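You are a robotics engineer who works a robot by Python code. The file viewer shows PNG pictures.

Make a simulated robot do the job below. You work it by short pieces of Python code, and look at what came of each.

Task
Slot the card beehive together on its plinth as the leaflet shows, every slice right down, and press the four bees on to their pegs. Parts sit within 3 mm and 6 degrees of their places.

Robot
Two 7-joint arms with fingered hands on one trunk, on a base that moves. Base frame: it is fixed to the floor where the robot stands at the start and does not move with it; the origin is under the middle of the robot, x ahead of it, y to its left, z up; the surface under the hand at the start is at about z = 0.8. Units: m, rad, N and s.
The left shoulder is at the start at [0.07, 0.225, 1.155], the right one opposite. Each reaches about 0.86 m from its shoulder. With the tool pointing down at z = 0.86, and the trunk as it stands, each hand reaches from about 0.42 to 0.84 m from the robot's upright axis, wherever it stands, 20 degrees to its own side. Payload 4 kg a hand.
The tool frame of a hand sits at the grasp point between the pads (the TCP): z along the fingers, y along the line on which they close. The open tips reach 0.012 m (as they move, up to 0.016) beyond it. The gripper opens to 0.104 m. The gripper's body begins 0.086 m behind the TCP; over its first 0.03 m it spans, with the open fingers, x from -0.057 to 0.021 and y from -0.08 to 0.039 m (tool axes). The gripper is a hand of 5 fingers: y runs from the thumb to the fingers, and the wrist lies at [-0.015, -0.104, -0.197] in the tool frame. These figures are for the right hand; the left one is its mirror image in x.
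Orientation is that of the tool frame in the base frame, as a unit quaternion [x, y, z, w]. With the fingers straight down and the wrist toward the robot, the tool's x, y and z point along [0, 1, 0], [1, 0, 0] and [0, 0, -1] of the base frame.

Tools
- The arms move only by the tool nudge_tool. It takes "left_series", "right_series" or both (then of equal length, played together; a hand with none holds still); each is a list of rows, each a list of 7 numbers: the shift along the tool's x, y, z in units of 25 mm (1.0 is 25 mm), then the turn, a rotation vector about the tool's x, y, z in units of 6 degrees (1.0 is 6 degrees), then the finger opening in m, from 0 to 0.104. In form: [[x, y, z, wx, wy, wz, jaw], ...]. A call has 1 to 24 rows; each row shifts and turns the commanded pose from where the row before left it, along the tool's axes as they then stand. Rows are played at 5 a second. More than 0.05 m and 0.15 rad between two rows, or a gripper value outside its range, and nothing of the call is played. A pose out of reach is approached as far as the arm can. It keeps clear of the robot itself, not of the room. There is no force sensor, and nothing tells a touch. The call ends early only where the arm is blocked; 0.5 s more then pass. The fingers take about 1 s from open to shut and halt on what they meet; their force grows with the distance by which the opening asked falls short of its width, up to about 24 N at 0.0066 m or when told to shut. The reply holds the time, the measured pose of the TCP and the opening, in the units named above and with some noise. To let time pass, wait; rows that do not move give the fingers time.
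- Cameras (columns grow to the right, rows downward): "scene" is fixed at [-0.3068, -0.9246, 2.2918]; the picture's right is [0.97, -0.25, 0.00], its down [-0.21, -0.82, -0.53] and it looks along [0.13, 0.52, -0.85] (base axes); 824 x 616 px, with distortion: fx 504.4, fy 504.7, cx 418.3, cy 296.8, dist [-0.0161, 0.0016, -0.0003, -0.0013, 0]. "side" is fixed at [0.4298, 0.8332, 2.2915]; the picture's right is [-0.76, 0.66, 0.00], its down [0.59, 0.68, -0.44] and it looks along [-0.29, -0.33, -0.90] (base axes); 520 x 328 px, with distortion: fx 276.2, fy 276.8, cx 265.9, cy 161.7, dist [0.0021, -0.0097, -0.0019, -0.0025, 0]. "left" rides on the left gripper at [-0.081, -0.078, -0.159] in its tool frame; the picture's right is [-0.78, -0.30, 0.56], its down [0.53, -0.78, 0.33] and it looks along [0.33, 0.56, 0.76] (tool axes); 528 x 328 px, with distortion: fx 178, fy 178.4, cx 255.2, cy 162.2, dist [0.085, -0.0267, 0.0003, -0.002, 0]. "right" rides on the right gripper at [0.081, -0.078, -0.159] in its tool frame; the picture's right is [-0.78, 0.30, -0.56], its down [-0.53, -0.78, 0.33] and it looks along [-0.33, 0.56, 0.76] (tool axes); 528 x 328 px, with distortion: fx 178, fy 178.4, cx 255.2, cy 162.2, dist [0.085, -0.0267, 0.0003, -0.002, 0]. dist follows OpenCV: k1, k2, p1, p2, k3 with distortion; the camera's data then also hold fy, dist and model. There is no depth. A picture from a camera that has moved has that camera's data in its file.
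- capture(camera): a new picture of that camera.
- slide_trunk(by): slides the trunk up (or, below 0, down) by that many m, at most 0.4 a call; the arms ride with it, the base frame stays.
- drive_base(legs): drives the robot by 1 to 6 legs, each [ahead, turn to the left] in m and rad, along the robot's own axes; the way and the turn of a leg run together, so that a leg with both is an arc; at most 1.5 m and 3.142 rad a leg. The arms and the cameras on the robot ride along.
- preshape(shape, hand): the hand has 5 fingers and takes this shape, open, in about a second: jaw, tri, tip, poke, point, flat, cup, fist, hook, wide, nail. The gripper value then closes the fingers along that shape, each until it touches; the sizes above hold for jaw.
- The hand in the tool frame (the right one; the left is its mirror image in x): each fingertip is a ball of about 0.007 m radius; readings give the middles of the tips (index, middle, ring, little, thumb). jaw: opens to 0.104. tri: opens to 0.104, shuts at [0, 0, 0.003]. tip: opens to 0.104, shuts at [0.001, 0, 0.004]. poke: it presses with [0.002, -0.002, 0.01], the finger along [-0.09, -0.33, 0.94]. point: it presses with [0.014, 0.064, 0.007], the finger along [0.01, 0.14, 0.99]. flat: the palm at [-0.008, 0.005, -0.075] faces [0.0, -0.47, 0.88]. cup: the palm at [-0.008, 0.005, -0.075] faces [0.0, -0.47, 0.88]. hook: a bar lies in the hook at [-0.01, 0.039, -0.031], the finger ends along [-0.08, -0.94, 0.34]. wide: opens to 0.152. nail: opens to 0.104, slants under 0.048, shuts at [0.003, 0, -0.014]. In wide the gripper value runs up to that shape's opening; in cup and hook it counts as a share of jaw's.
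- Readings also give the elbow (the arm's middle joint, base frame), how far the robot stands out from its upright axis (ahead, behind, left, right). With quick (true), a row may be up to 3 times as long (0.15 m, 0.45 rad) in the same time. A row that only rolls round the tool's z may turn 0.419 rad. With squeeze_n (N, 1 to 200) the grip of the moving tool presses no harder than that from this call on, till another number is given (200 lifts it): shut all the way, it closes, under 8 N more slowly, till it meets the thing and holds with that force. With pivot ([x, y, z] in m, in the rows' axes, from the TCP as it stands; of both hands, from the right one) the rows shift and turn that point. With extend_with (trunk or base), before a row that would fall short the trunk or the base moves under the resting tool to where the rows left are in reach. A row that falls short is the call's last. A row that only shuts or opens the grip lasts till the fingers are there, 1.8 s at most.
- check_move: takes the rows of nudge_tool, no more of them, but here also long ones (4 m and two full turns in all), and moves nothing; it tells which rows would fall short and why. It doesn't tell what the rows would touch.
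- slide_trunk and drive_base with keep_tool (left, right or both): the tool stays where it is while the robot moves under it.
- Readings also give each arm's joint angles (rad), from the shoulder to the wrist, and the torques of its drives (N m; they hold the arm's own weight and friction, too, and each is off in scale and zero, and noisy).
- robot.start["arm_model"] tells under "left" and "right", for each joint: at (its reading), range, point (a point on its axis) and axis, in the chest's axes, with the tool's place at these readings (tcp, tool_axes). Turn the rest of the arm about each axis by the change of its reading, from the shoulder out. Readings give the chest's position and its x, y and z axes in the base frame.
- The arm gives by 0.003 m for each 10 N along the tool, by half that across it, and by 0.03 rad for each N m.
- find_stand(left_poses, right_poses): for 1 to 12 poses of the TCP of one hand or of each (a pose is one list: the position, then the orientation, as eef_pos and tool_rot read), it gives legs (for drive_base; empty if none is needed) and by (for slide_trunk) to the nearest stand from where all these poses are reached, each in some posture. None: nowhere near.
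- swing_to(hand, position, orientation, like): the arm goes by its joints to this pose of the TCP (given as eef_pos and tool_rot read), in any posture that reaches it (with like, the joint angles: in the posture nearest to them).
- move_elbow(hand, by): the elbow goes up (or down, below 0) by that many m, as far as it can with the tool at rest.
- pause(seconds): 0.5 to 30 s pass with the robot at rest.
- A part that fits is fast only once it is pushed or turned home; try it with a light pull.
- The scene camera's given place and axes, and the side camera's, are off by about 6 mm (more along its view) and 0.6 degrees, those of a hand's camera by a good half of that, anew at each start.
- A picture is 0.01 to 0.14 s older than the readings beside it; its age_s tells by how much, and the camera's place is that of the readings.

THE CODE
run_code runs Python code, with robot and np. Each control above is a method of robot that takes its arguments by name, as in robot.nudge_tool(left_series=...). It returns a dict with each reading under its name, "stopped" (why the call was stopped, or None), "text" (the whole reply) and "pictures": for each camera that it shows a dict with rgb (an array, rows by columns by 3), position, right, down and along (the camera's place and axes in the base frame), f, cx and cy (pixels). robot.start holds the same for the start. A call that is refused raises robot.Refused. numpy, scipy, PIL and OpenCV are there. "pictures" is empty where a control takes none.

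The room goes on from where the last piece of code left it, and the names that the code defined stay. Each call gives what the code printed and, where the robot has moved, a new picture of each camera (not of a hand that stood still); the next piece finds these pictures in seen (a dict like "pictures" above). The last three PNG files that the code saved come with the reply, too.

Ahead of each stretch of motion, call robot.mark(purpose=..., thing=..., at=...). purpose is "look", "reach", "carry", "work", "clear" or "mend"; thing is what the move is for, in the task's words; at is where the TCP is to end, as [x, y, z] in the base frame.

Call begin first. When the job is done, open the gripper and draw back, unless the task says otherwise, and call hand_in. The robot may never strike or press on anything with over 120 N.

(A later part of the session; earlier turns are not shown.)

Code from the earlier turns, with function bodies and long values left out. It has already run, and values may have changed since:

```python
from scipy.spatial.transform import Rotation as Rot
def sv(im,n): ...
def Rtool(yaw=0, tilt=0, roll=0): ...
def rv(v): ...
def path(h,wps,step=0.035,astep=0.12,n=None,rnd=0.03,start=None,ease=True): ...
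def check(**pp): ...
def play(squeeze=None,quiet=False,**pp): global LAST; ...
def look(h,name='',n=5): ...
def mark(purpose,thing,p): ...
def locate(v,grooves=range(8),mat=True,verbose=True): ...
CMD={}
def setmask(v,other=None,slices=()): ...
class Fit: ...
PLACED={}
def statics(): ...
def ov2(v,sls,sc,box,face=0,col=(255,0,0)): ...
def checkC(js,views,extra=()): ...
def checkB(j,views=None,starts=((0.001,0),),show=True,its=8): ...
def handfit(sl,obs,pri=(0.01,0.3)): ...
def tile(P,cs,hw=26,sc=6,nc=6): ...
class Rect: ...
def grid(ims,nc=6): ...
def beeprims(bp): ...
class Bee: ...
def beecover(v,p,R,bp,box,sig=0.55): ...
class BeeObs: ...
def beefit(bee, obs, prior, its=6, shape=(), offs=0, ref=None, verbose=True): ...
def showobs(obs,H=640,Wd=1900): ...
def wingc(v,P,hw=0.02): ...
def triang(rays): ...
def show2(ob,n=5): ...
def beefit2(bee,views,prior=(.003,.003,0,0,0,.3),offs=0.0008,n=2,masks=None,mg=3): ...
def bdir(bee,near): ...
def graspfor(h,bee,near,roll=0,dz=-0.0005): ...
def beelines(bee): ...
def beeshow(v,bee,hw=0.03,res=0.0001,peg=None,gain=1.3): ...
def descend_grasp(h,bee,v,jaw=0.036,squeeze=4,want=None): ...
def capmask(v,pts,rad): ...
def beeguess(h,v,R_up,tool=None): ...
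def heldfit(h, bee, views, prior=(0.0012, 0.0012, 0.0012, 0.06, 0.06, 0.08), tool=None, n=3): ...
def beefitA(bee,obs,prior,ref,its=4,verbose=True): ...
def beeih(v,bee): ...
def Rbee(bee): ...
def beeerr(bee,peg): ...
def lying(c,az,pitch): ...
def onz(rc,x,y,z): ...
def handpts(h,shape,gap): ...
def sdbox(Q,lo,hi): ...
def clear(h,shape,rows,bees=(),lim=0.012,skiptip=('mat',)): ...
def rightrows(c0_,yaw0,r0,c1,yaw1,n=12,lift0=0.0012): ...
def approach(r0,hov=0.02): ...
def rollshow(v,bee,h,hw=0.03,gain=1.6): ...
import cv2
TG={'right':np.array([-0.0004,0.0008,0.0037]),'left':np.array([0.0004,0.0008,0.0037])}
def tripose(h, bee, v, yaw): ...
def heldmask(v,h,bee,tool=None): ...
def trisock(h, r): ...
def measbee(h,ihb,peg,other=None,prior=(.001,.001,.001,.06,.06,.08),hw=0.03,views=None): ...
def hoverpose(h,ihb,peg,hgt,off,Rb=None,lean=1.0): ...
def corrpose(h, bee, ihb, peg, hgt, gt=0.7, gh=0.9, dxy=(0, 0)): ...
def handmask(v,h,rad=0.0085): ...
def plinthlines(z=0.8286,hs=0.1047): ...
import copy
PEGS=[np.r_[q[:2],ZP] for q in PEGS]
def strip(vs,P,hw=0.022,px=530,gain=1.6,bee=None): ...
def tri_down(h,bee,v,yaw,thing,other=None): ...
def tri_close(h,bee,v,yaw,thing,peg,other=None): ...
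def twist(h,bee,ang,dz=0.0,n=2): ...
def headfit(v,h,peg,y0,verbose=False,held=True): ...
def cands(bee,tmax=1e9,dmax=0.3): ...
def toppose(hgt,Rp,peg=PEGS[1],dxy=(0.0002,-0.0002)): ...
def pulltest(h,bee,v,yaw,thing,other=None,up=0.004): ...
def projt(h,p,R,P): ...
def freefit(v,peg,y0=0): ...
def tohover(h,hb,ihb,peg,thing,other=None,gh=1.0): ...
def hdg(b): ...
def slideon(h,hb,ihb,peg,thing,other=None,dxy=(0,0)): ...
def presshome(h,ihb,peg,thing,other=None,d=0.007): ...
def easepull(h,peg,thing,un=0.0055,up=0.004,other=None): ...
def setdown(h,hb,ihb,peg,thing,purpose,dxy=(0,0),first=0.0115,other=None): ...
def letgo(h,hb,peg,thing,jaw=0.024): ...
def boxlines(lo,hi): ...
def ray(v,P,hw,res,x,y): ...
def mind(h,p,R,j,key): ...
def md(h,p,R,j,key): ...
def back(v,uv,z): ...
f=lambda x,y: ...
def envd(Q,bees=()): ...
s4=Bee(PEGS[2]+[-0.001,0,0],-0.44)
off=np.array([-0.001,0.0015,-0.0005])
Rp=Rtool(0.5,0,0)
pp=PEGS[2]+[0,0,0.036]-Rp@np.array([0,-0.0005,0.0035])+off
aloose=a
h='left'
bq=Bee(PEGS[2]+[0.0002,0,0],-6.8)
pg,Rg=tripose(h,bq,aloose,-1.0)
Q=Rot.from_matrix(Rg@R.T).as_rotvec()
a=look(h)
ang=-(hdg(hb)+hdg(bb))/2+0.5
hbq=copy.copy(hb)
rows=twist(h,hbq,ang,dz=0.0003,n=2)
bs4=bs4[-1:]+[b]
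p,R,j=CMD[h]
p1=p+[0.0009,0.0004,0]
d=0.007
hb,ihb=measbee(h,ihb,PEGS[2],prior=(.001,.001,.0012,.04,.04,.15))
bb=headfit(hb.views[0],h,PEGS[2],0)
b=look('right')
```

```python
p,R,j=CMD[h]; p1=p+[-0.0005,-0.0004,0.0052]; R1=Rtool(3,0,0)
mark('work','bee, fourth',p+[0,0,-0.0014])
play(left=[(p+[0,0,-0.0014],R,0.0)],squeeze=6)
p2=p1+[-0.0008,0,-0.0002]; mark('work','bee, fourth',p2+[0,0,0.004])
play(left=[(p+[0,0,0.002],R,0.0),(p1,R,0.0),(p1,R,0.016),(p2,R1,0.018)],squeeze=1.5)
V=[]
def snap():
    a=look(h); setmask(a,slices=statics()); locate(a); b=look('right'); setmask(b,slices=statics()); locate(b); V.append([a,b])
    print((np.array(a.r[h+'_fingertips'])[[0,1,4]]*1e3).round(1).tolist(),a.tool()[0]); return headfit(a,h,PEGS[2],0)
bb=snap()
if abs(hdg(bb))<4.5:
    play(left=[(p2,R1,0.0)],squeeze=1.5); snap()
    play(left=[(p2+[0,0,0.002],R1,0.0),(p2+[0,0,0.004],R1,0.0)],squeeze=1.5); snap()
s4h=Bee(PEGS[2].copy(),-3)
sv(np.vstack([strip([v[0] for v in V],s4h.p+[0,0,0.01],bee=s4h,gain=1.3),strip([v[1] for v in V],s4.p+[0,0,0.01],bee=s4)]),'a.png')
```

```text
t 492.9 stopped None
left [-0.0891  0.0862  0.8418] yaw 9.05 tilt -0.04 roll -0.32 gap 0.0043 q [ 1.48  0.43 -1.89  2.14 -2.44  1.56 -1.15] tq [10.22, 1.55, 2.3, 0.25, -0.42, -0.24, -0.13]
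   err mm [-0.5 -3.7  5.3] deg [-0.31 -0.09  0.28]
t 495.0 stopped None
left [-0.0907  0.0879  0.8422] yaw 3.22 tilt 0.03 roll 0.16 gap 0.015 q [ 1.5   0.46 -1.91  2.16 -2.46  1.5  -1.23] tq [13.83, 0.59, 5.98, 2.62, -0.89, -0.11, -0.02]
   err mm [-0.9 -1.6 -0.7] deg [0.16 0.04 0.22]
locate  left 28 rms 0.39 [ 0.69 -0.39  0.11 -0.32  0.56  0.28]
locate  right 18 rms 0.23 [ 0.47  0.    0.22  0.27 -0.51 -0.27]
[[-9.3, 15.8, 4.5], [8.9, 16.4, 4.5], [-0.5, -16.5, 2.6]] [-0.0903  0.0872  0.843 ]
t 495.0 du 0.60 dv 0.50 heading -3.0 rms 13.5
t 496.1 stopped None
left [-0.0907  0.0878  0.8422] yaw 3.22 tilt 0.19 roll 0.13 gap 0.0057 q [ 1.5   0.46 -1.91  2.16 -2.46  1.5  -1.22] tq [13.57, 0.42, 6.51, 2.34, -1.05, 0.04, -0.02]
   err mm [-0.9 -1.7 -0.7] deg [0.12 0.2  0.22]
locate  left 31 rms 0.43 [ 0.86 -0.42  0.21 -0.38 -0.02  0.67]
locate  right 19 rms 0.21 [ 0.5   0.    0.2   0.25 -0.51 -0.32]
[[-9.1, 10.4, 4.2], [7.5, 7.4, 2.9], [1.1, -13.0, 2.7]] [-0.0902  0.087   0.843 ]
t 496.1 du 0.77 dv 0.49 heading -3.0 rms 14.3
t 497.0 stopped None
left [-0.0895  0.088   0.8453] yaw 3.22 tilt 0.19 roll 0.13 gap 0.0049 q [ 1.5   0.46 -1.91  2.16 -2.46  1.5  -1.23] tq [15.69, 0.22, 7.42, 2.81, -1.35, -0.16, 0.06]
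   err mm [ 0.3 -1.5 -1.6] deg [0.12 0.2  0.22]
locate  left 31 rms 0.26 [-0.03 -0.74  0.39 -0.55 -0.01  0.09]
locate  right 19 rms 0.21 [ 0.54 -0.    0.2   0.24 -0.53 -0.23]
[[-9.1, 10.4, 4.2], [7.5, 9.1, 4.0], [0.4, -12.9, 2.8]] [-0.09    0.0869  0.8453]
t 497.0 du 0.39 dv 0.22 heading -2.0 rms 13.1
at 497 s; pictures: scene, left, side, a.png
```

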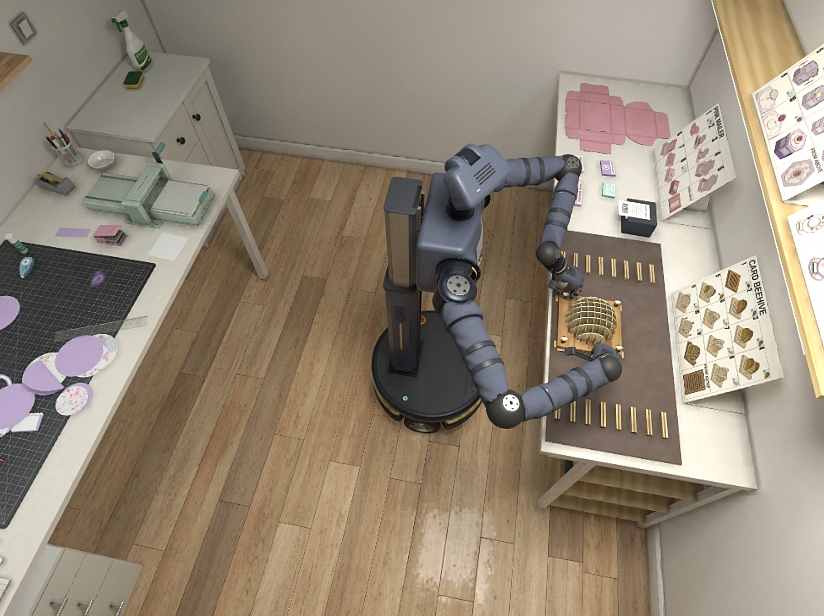

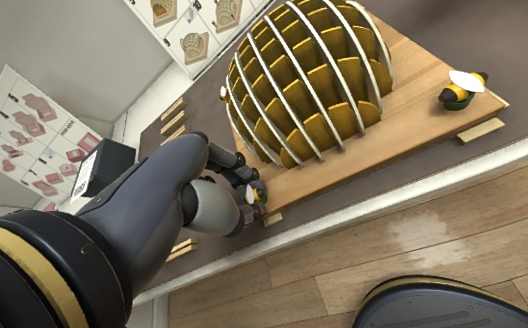

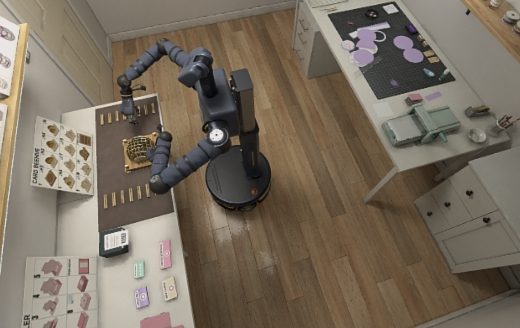

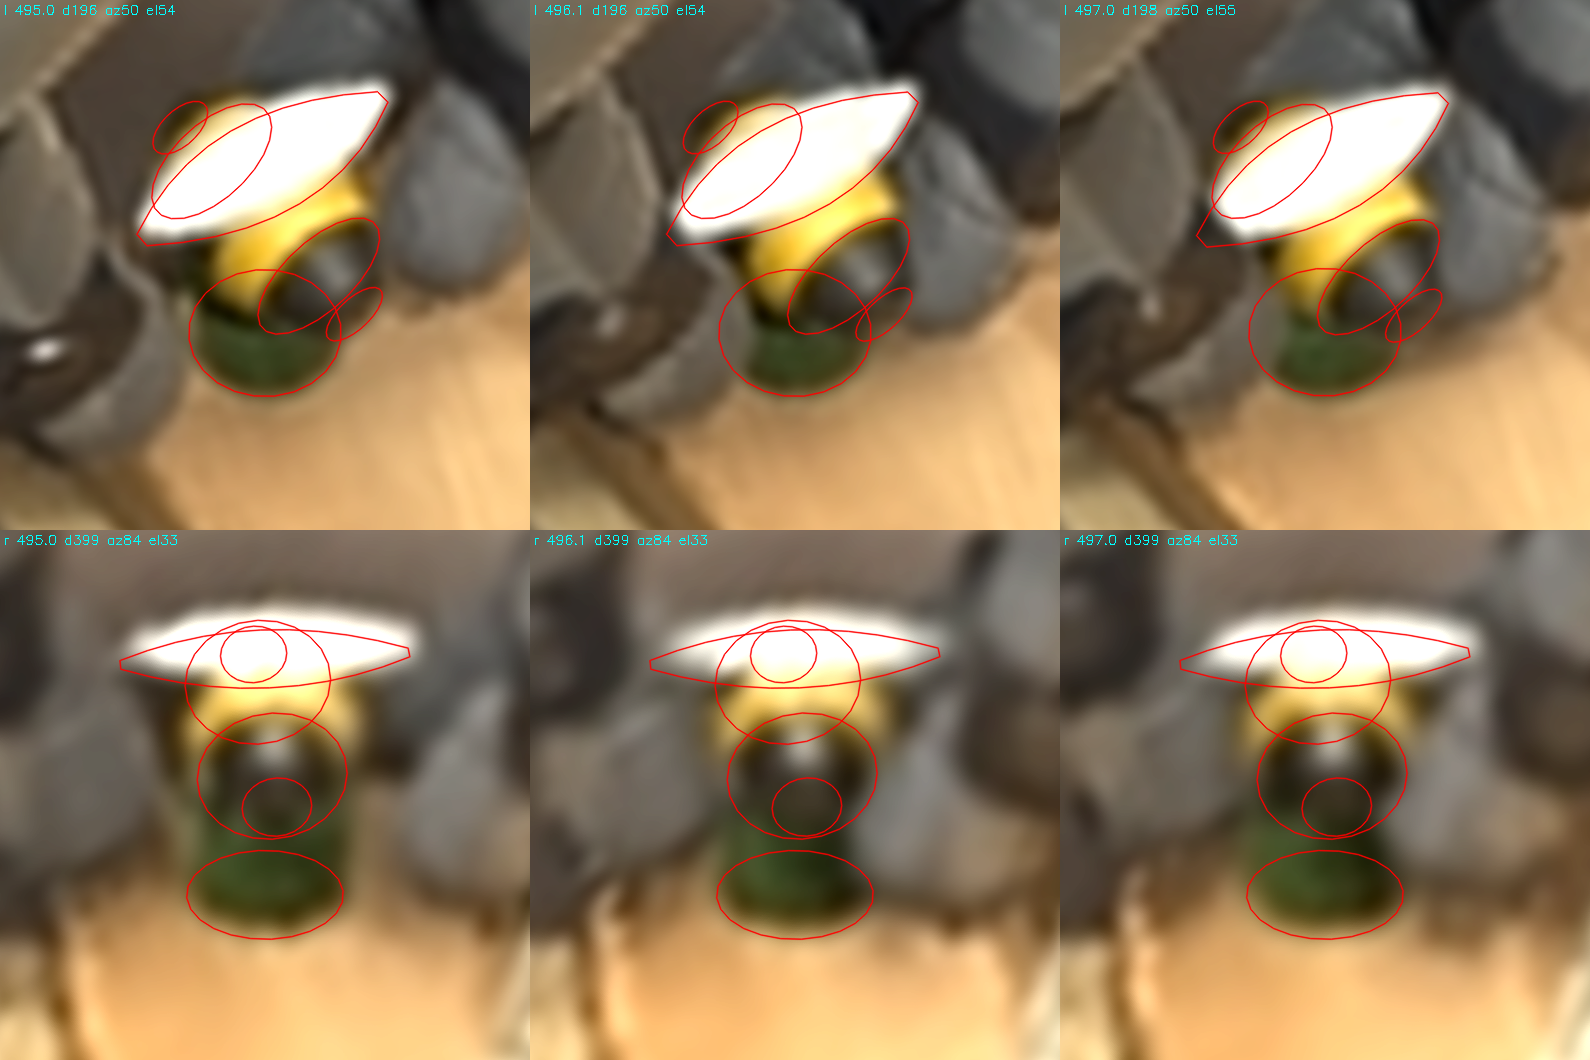

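```python
p,R,j=CMD[h]
rows1=[(p+[0,0,-0.002],R,0.018),(p+[0,0,0.005],R,0.022)]
pm=np.array([-0.085,0.135,0.905]); Rm=Rtool(-14,0,0)
wps=[(p+[-0.001,0.002,0.032],R,0.024),(pm,Rm,0.06)]
rows=rows1+path('left',wps,start=rows1[-1],rnd=0.015,step=0.025)
print(len(rows),check(left=rows)['text'][:30]); clear('left','tri',rows[2:],bees=[PEGS[2]]); print([np.round(q[0],3).tolist()+[round(q[2],3)] for q in rows])
pe=np.array([-0.08,0.22,0.97]); mark('clear','bee, fourth',pe); r=play(left=rows)
al=look('left'); setmask(al,slices=statics()); locate(al); ar=look('right'); setmask(ar,slices=statics()); locate(ar)
sv(np.vstack([cv2.resize(v.rgb,None,fx=2.6,fy=2.6,interpolation=cv2.INTER_CUBIC) for v in (al,ar)]),'a.png')
```

```text
every row is in reach
left fingertips at the last pose, as now bent (base frame): [[0.45, -0.109, 0.901], [0.46, -0.095, 0.901], [0.458, -0.072, 0.963], [0.465, -0.064, 0.969], [0.438, -0.088, 0.902]]
7 every row is in reach
left fin
clearance mm: {('bee0', 'tip'): (6.5, 0)}
[[-0.09, 0.09, 0.845, 0.018], [-0.09, 0.09, 0.852, 0.022], [-0.09, 0.091, 0.868, 0.023], [-0.09, 0.099, 0.882, 0.029], [-0.088, 0.112, 0.891, 0.041], [-0.086, 0.126, 0.9, 0.053], [-0.085, 0.135, 0.905, 0.06]]
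t 498.8 stopped None
left [-0.0853  0.1326  0.9053] yaw -14.05 tilt 0.21 roll 0.10 gap 0.0567 q [ 1.66  0.74 -1.88  2.29 -2.34  1.23 -1.64] tq [12.78, 0.32, 5.83, 2.23, -0.85, -0.42, 0.0]
   err mm [-0.3 -2.4  0.3] deg [ 0.15  0.18 -0.05]
locate  left 49 rms 0.16 [ 0.07 -0.5   0.01 -0.41  0.4   0.21]
locate  right 21 rms 0.28 [ 0.44 -0.11  0.09  0.01 -0.62 -0.4 ]
at 499 s; pictures: scene, left, side, a.png
```

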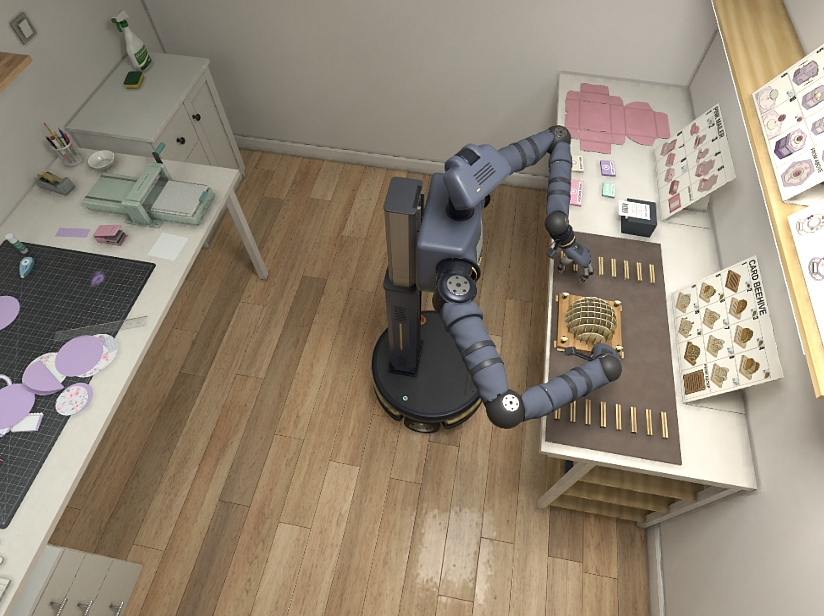

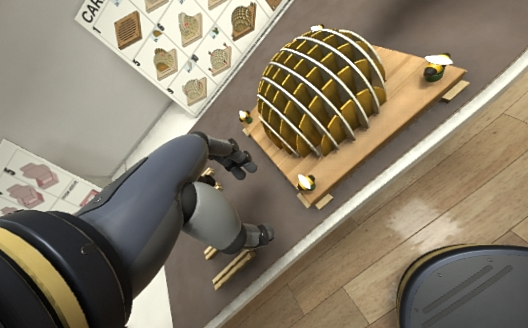

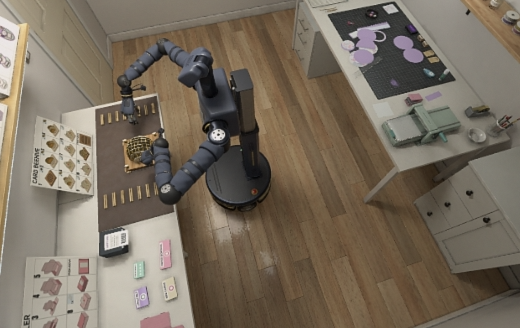

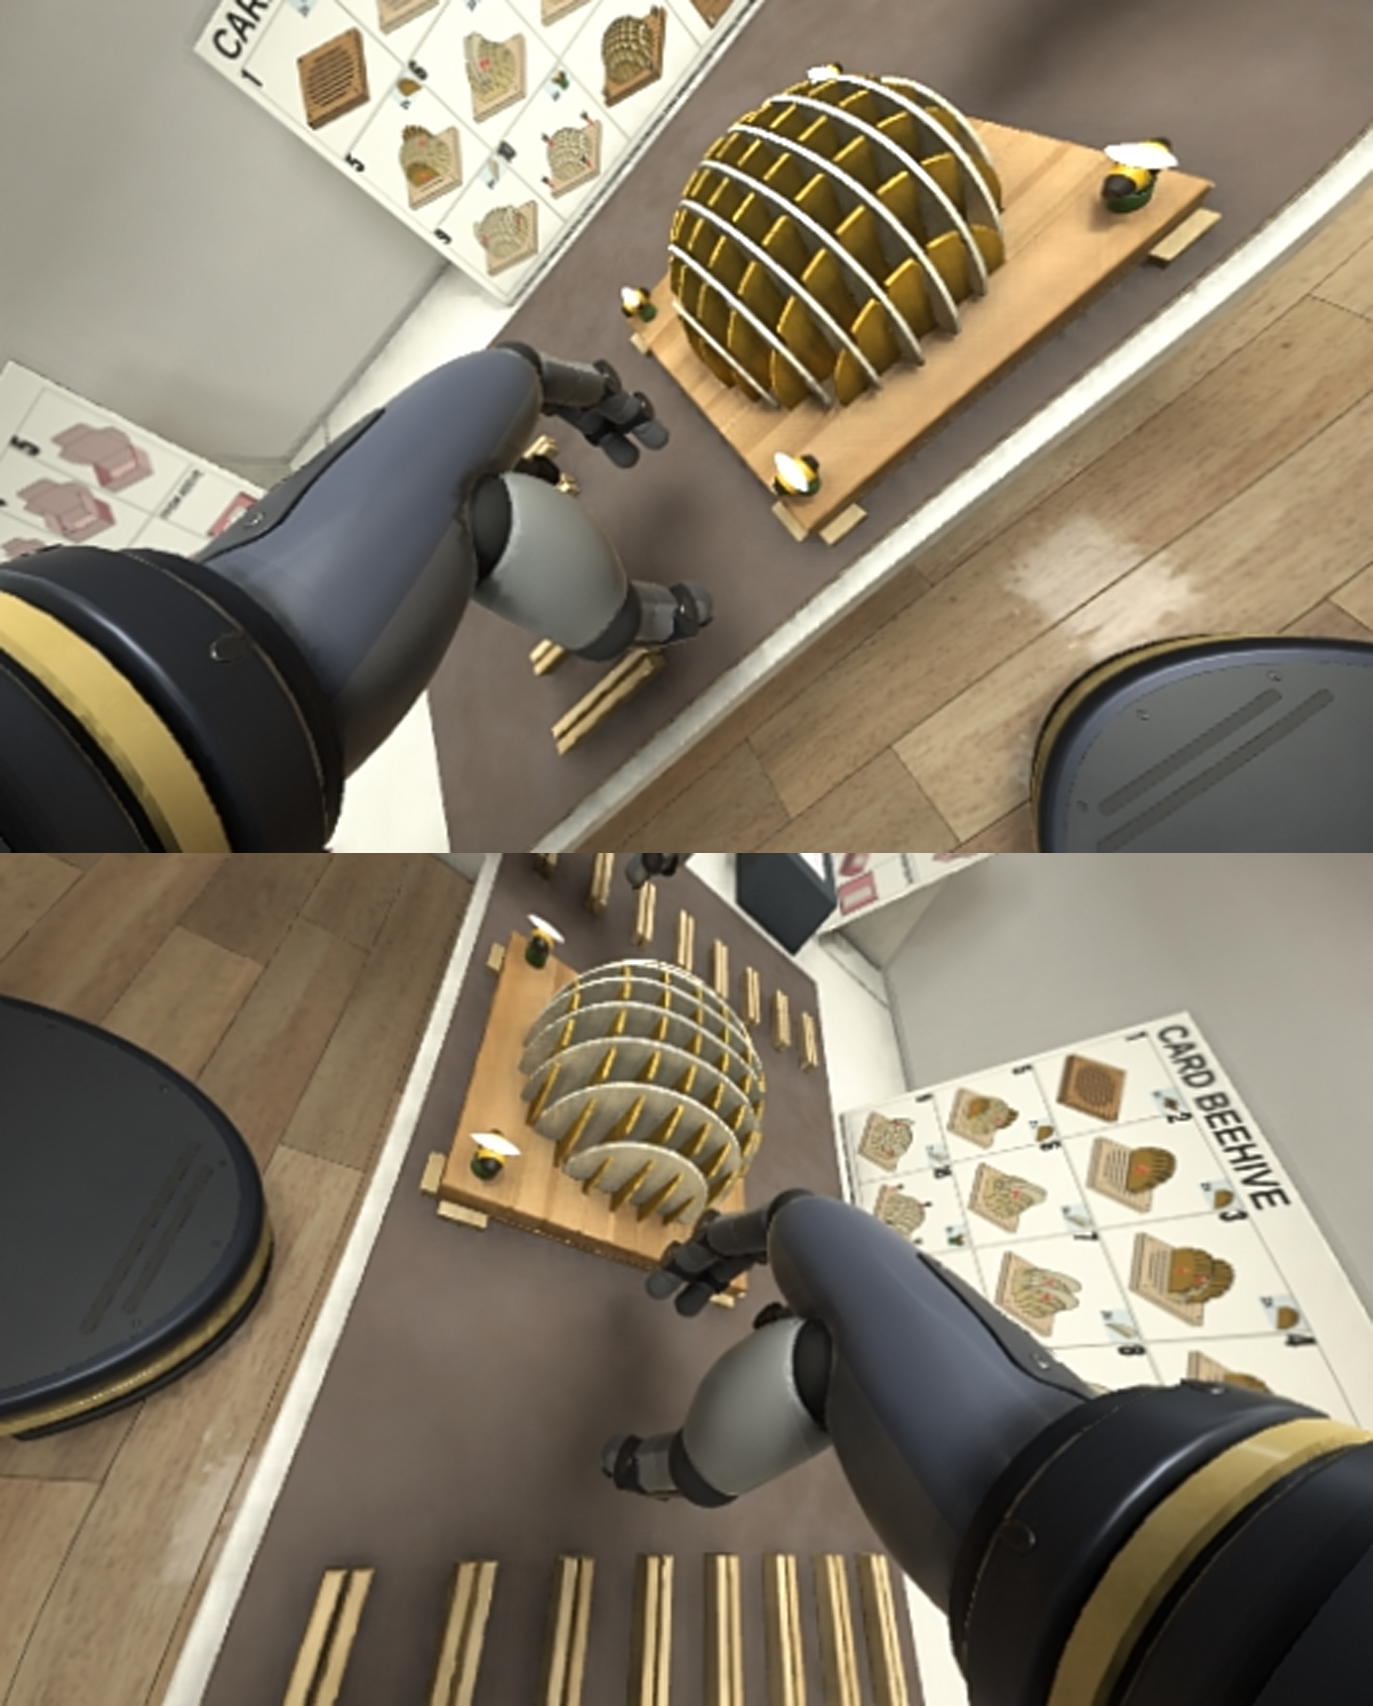

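```python
import time; t0=time.time()
for v,k in ((al,2),(ar,2),(al,0),(ar,0),(al,3)):
    print('peg',k,end=' '); freefit(v,PEGS[k])
for j in range(8):
    print('beige',j,end=' ')
    try: checkB(j,views=[ar,al],show=False,its=5)
    except Exception as e: print('err',e)
print(time.time()-t0)
```

```text
peg 2 left t 498.8 az 10 du 0.44 dv 0.18 heading -2.8 rms 16.5
peg 2 right t 498.8 az 85 du -0.52 dv 1.13 heading -3.0 rms 13.0
peg 0 left t 498.8 az -61 du 0.14 dv 0.16 heading 2.0 rms 20.1
peg 0 right t 498.8 az 79 du -0.63 dv 0.48 heading 3.4 rms 13.3
peg 3 left t 498.8 az 3 du 0.27 dv -0.04 heading 1.4 rms 14.5
beige 0 p [ -3.  -72.6 830. ] yaw 88.86 lean -0.66 roll 0.16 [(13.7, 1408), (23.4, 643)] its 5 last [ 0.05  0.01  0.03 -0.54 -1.38 -0.08] sd [0.05 0.06 0.04 1.92 1.98 1.2 ] {}
B0 bottom: du 0.23  dv(near,mid,far) [1.28 0.71 0.14]  h [1.5 1.4 1.2] | crown du 0.38 dv 0.09 h 55.7
beige 1 p [ -3.4 -53.4 830.5] yaw 88.81 lean 0.32 roll -0.17 [(18.7, 2316), (23.7, 1517)] its 5 last [-0.03  0.09 -0.01  0.13  0.8  -1.34] sd [0.04 0.05 0.03 1.3  1.08 0.66] {}
B1 bottom: du -0.35  dv(near,mid,far) [ 0.79 -0.08 -0.94]  h [1.7 1.9 2.1] | crown du -0.57 dv 0.34 h 76.7
beige 2 p [ -3.4 -33.1 830.2] yaw 89.05 lean 0.01 roll 0.02 [(25.6, 2410), (19.1, 1926)] its 5 last [-0.01  0.08  0.08 -0.57  0.9  -1.15] sd [0.04 0.05 0.03 1.09 0.77 0.48] {}
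B2 bottom: du -0.53  dv(near,mid,far) [ 0.87  0.18 -0.51]  h [1.6 1.6 1.6] | crown du -0.49 dv 0.20 h 85.5
beige 3 p [ -3.4 -12.7 830.1] yaw 89.39 lean -0.16 roll 0.16 [(21.0, 2085), (20.1, 1943)] its 5 last [ 0.04  0.04  0.03  0.44 -0.41  0.12] sd [0.04 0.05 0.03 1.01 0.75 0.48] {}
B3 bottom: du -0.68  dv(near,mid,far) [0.79 0.56 0.32]  h [1.7 1.5 1.3] | crown du -0.44 dv 0.31 h 88.7
beige 4 p [ -3.5   7.1 830.1] yaw 89.32 lean -0.07 roll 0.24 [(23.7, 1641), (19.6, 1692)] its 5 last [ 0.    0.02  0.06  0.18  0.99 -0.01] sd [0.04 0.05 0.03 1.04 0.85 0.5 ] {}
B4 bottom: du -0.86  dv(near,mid,far) [0.76 0.41 0.07]  h [1.8 1.5 1.2] | crown du -0.50 dv 0.31 h 88.7
beige 5 p [ -2.7  26.8 830.6] yaw 89.31 lean 0.09 roll 0.05 [(25.1, 1115), (18.4, 1339)] its 5 last [-0.02  0.04  0.05 -0.11  0.56 -0.38] sd [0.04 0.05 0.04 1.11 0.83 0.49] {}
B5 bottom: du -0.24  dv(near,mid,far) [ 0.39  0.05 -0.3 ]  h [2.1 2.  1.9] | crown du -0.17 dv 0.18 h 85.9
beige 6 p [ -2.6  46.5 830.7] yaw 88.81 lean 0.45 roll 0.26 [(27.9, 420), (19.4, 923)] its 5 last [ 0.08  0.13  0.1   0.94 -1.32  0.35] sd [0.05 0.08 0.07 2.1  1.31 0.77] {}
B6 bottom: du -0.35  dv(near,mid,far) [ 0.65 -0.22 -1.1 ]  h [2.4 2.1 1.8] | crown du 0.00 dv 0.36 h 77.0
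beige 7 p [ -2.1  67.5 829.7] yaw 89.10 lean -0.64 roll -0.43 [(0.0, 0), (17.5, 548)] its 5 last [-0.    0.08  0.08  1.35 -1.28 -1.56] sd [0.06 0.22 0.24 2.93 1.5  1.38] {}
B7 bottom: du -0.01  dv(near,mid,far) [1.19 0.81 0.44]  h [0.8 1.1 1.5] | crown du -0.43 dv 0.21 h 55.5
40.753437757492065
at 499 s; pictures: none, as the robot has not moved
```

```python
keep=dict(PLACED)
for j in range(8):
    try: checkC([j],[ar,al,aloose])
    except Exception as e: print('err',e)
    PLACED.update(keep)
sv(np.vstack(ov2(al,statics(),6,(235,15,480,215))),'a.png')
```

```text
0 bottom vs groove: du(-end,mid,+end) [-0.36 -0.09  0.19] dv -0.09 h [-14.1 -14.2 -14.2] top du 0.17
1 bottom vs groove: du(-end,mid,+end) [-0.55 -0.19  0.17] dv 0.40 h [-13.7 -13.7 -13.8] top du 0.07
2 bottom vs groove: du(-end,mid,+end) [-0.39 -0.26 -0.13] dv 0.49 h [-13.7 -13.7 -13.6] top du -0.12
3 bottom vs groove: du(-end,mid,+end) [-0.44 -0.17  0.09] dv 0.17 h [-13.9 -14.1 -14.2] top du -0.02
4 bottom vs groove: du(-end,mid,+end) [-0.33 -0.1   0.13] dv 0.02 h [-13.9 -14.  -14.1] top du -0.21
5 bottom vs groove: du(-end,mid,+end) [-1.19 -0.84 -0.49] dv -0.24 h [-13.6 -13.7 -13.8] top du -0.10
6 bottom vs groove: du(-end,mid,+end) [-1.35 -1.13 -0.91] dv 0.01 h [-13.7 -13.6 -13.4] top du -0.24
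7 bottom vs groove: du(-end,mid,+end) [-0.65 -0.64 -0.62] dv 0.99 h [-14.4 -13.6 -12.9] top du 0.29
at 499 s; pictures: none, as the robot has not moved
```

```python
pL=np.array([-0.08,0.22,0.97]); pR=np.array([-0.03,-0.24,0.97])
rl=path('left',[(pL,CMD['left'][1],0.104)],n=6)
rr=path('right',[(pR,CMD['right'][1],0.104)],n=6)
print(len(rl),len(rr))
for a,b in zip(rl,rr): print(np.round(a[0],3),round(a[2],3),np.round(b[0],3),round(b[2],3))
print(check(left=rl,right=rr)['text'])
bees=[p.copy() for p in PEGS]
clear('left','tri',rl,bees=bees,lim=0.03); clear('right','tri',rr,bees=bees,lim=0.03)
```

```text
6 6
[-0.084  0.148  0.915] 0.067 [-0.022 -0.206  0.911] 0.067
[-0.083  0.164  0.927] 0.075 [-0.023 -0.213  0.924] 0.075
[-0.082  0.179  0.939] 0.083 [-0.025 -0.221  0.937] 0.083
[-0.081  0.195  0.951] 0.091 [-0.027 -0.228  0.949] 0.091
[-0.081  0.211  0.963] 0.099 [-0.029 -0.236  0.962] 0.099
[-0.08  0.22  0.97] 0.104 [-0.03 -0.24  0.97] 0.104
every row is in reach
left fingertips at the last pose, as now bent (base frame): [[0.51, -0.05, 0.966], [0.522, -0.036, 0.966], [0.497, 0.003, 1.026], [0.503, 0.013, 1.032], [0.457, 0.003, 0.967]]
right fingertips at the last pose, as now bent (base frame): [[0.365, -0.424, 0.965], [0.378, -0.435, 0.965], [0.362, -0.478, 1.024], [0.369, -0.487, 1.031], [0.323, -0.484, 0.966]]
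every row is in reach
left fingertips at the last pose, as now bent (base frame): [[0.51, -0.05, 0.966], [0.522, -0.036, 0.966], [0.497, 0.003, 1.026], [0.503, 0.013, 1.032], [0.457, 0.003, 0.967]]
right fingertips at the last pose, as now bent (base frame): [[0.365, -0.424, 0.965], [0.378, -0.435, 0.965], [0.362, -0.478, 1.024], [0.369, -0.487, 1.031], [0.323, -0.484, 0.966]]
clearance mm: all > 30
clearance mm: all > 30
at 499 s; pictures: scene, side
```

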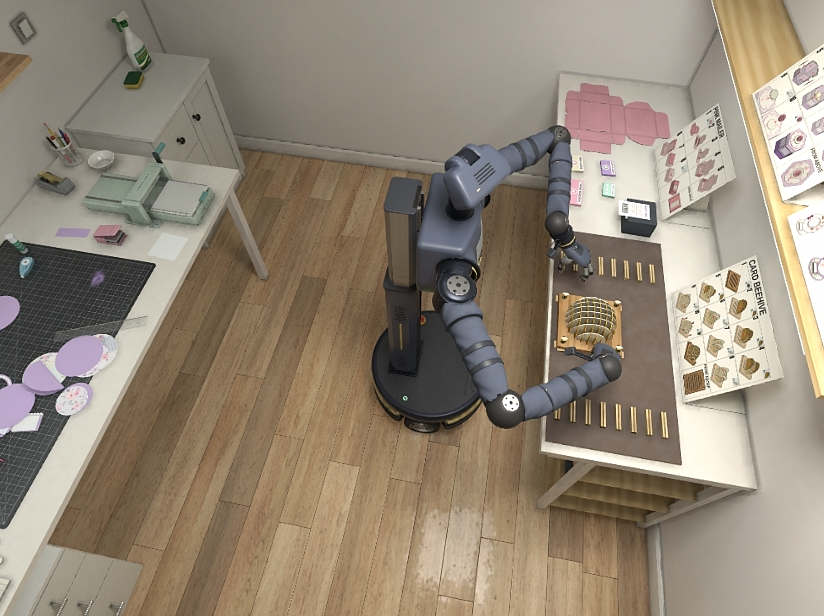

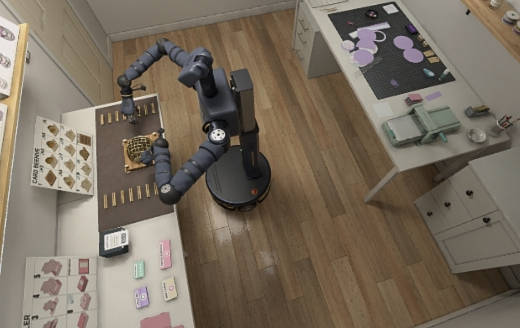

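```python
mark('clear','card beehive',pL)
r=play(left=rl,right=rr)
print(r['stopped'] if isinstance(r,dict) else r)
```

```text
t 500.5 stopped None
left [-0.0799  0.2175  0.9702] yaw -13.79 tilt 0.21 roll 0.10 gap 0.0993 q [ 1.83  1.07 -1.82  2.34 -2.08  1.16 -1.98] tq [10.1, -1.93, 5.96, 0.28, -0.74, -0.46, 0.0]
right [-0.0305 -0.2376  0.9695] yaw 72.06 tilt 0.17 roll -0.19 gap 0.1021 q [ 1.51  1.2  -1.46  1.75  2.   -1.14 -0.79] tq [16.92, 0.05, 5.39, -0.4, 0.58, 0.48, 0.01]
   err mm [ 0.1 -2.5  0.2] deg [0.15 0.18 0.21]
   err mm [-0.5  2.4 -0.5] deg [-0.22 -0.13  0.06]
None
at 500 s; pictures: scene, right, left, side
```

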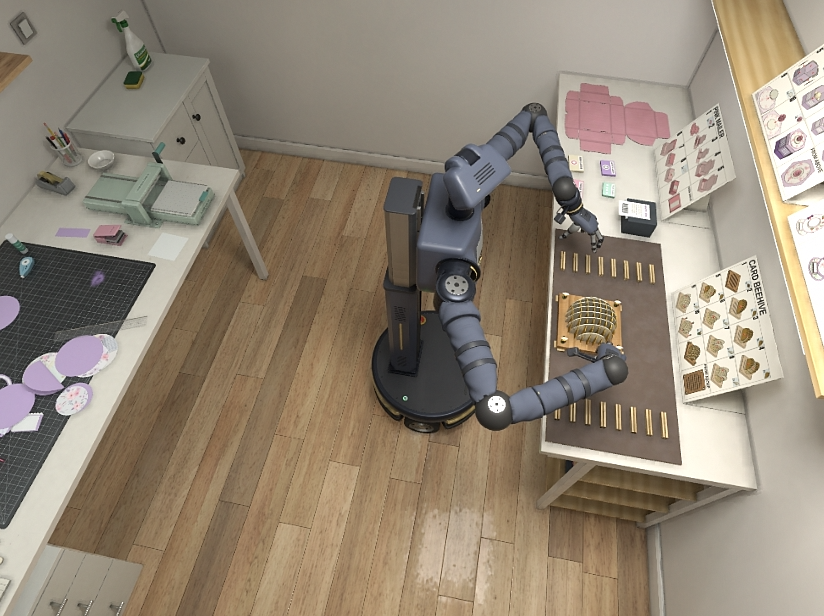

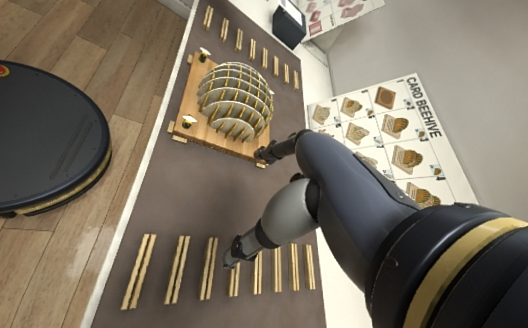

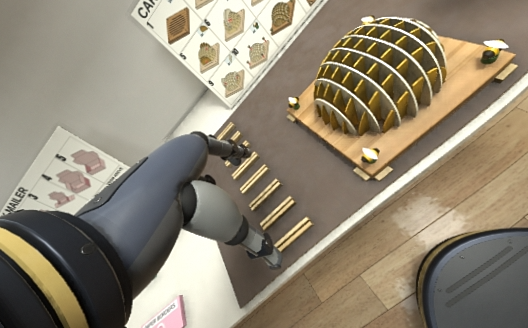

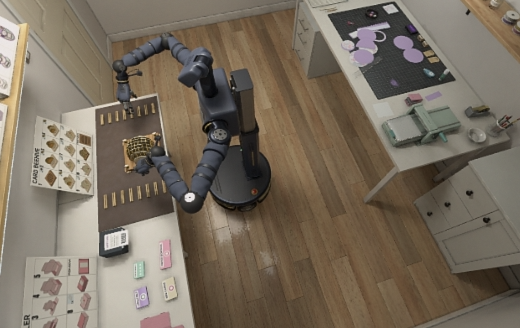

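Request:
hand_in()

```text
Handed in.
```

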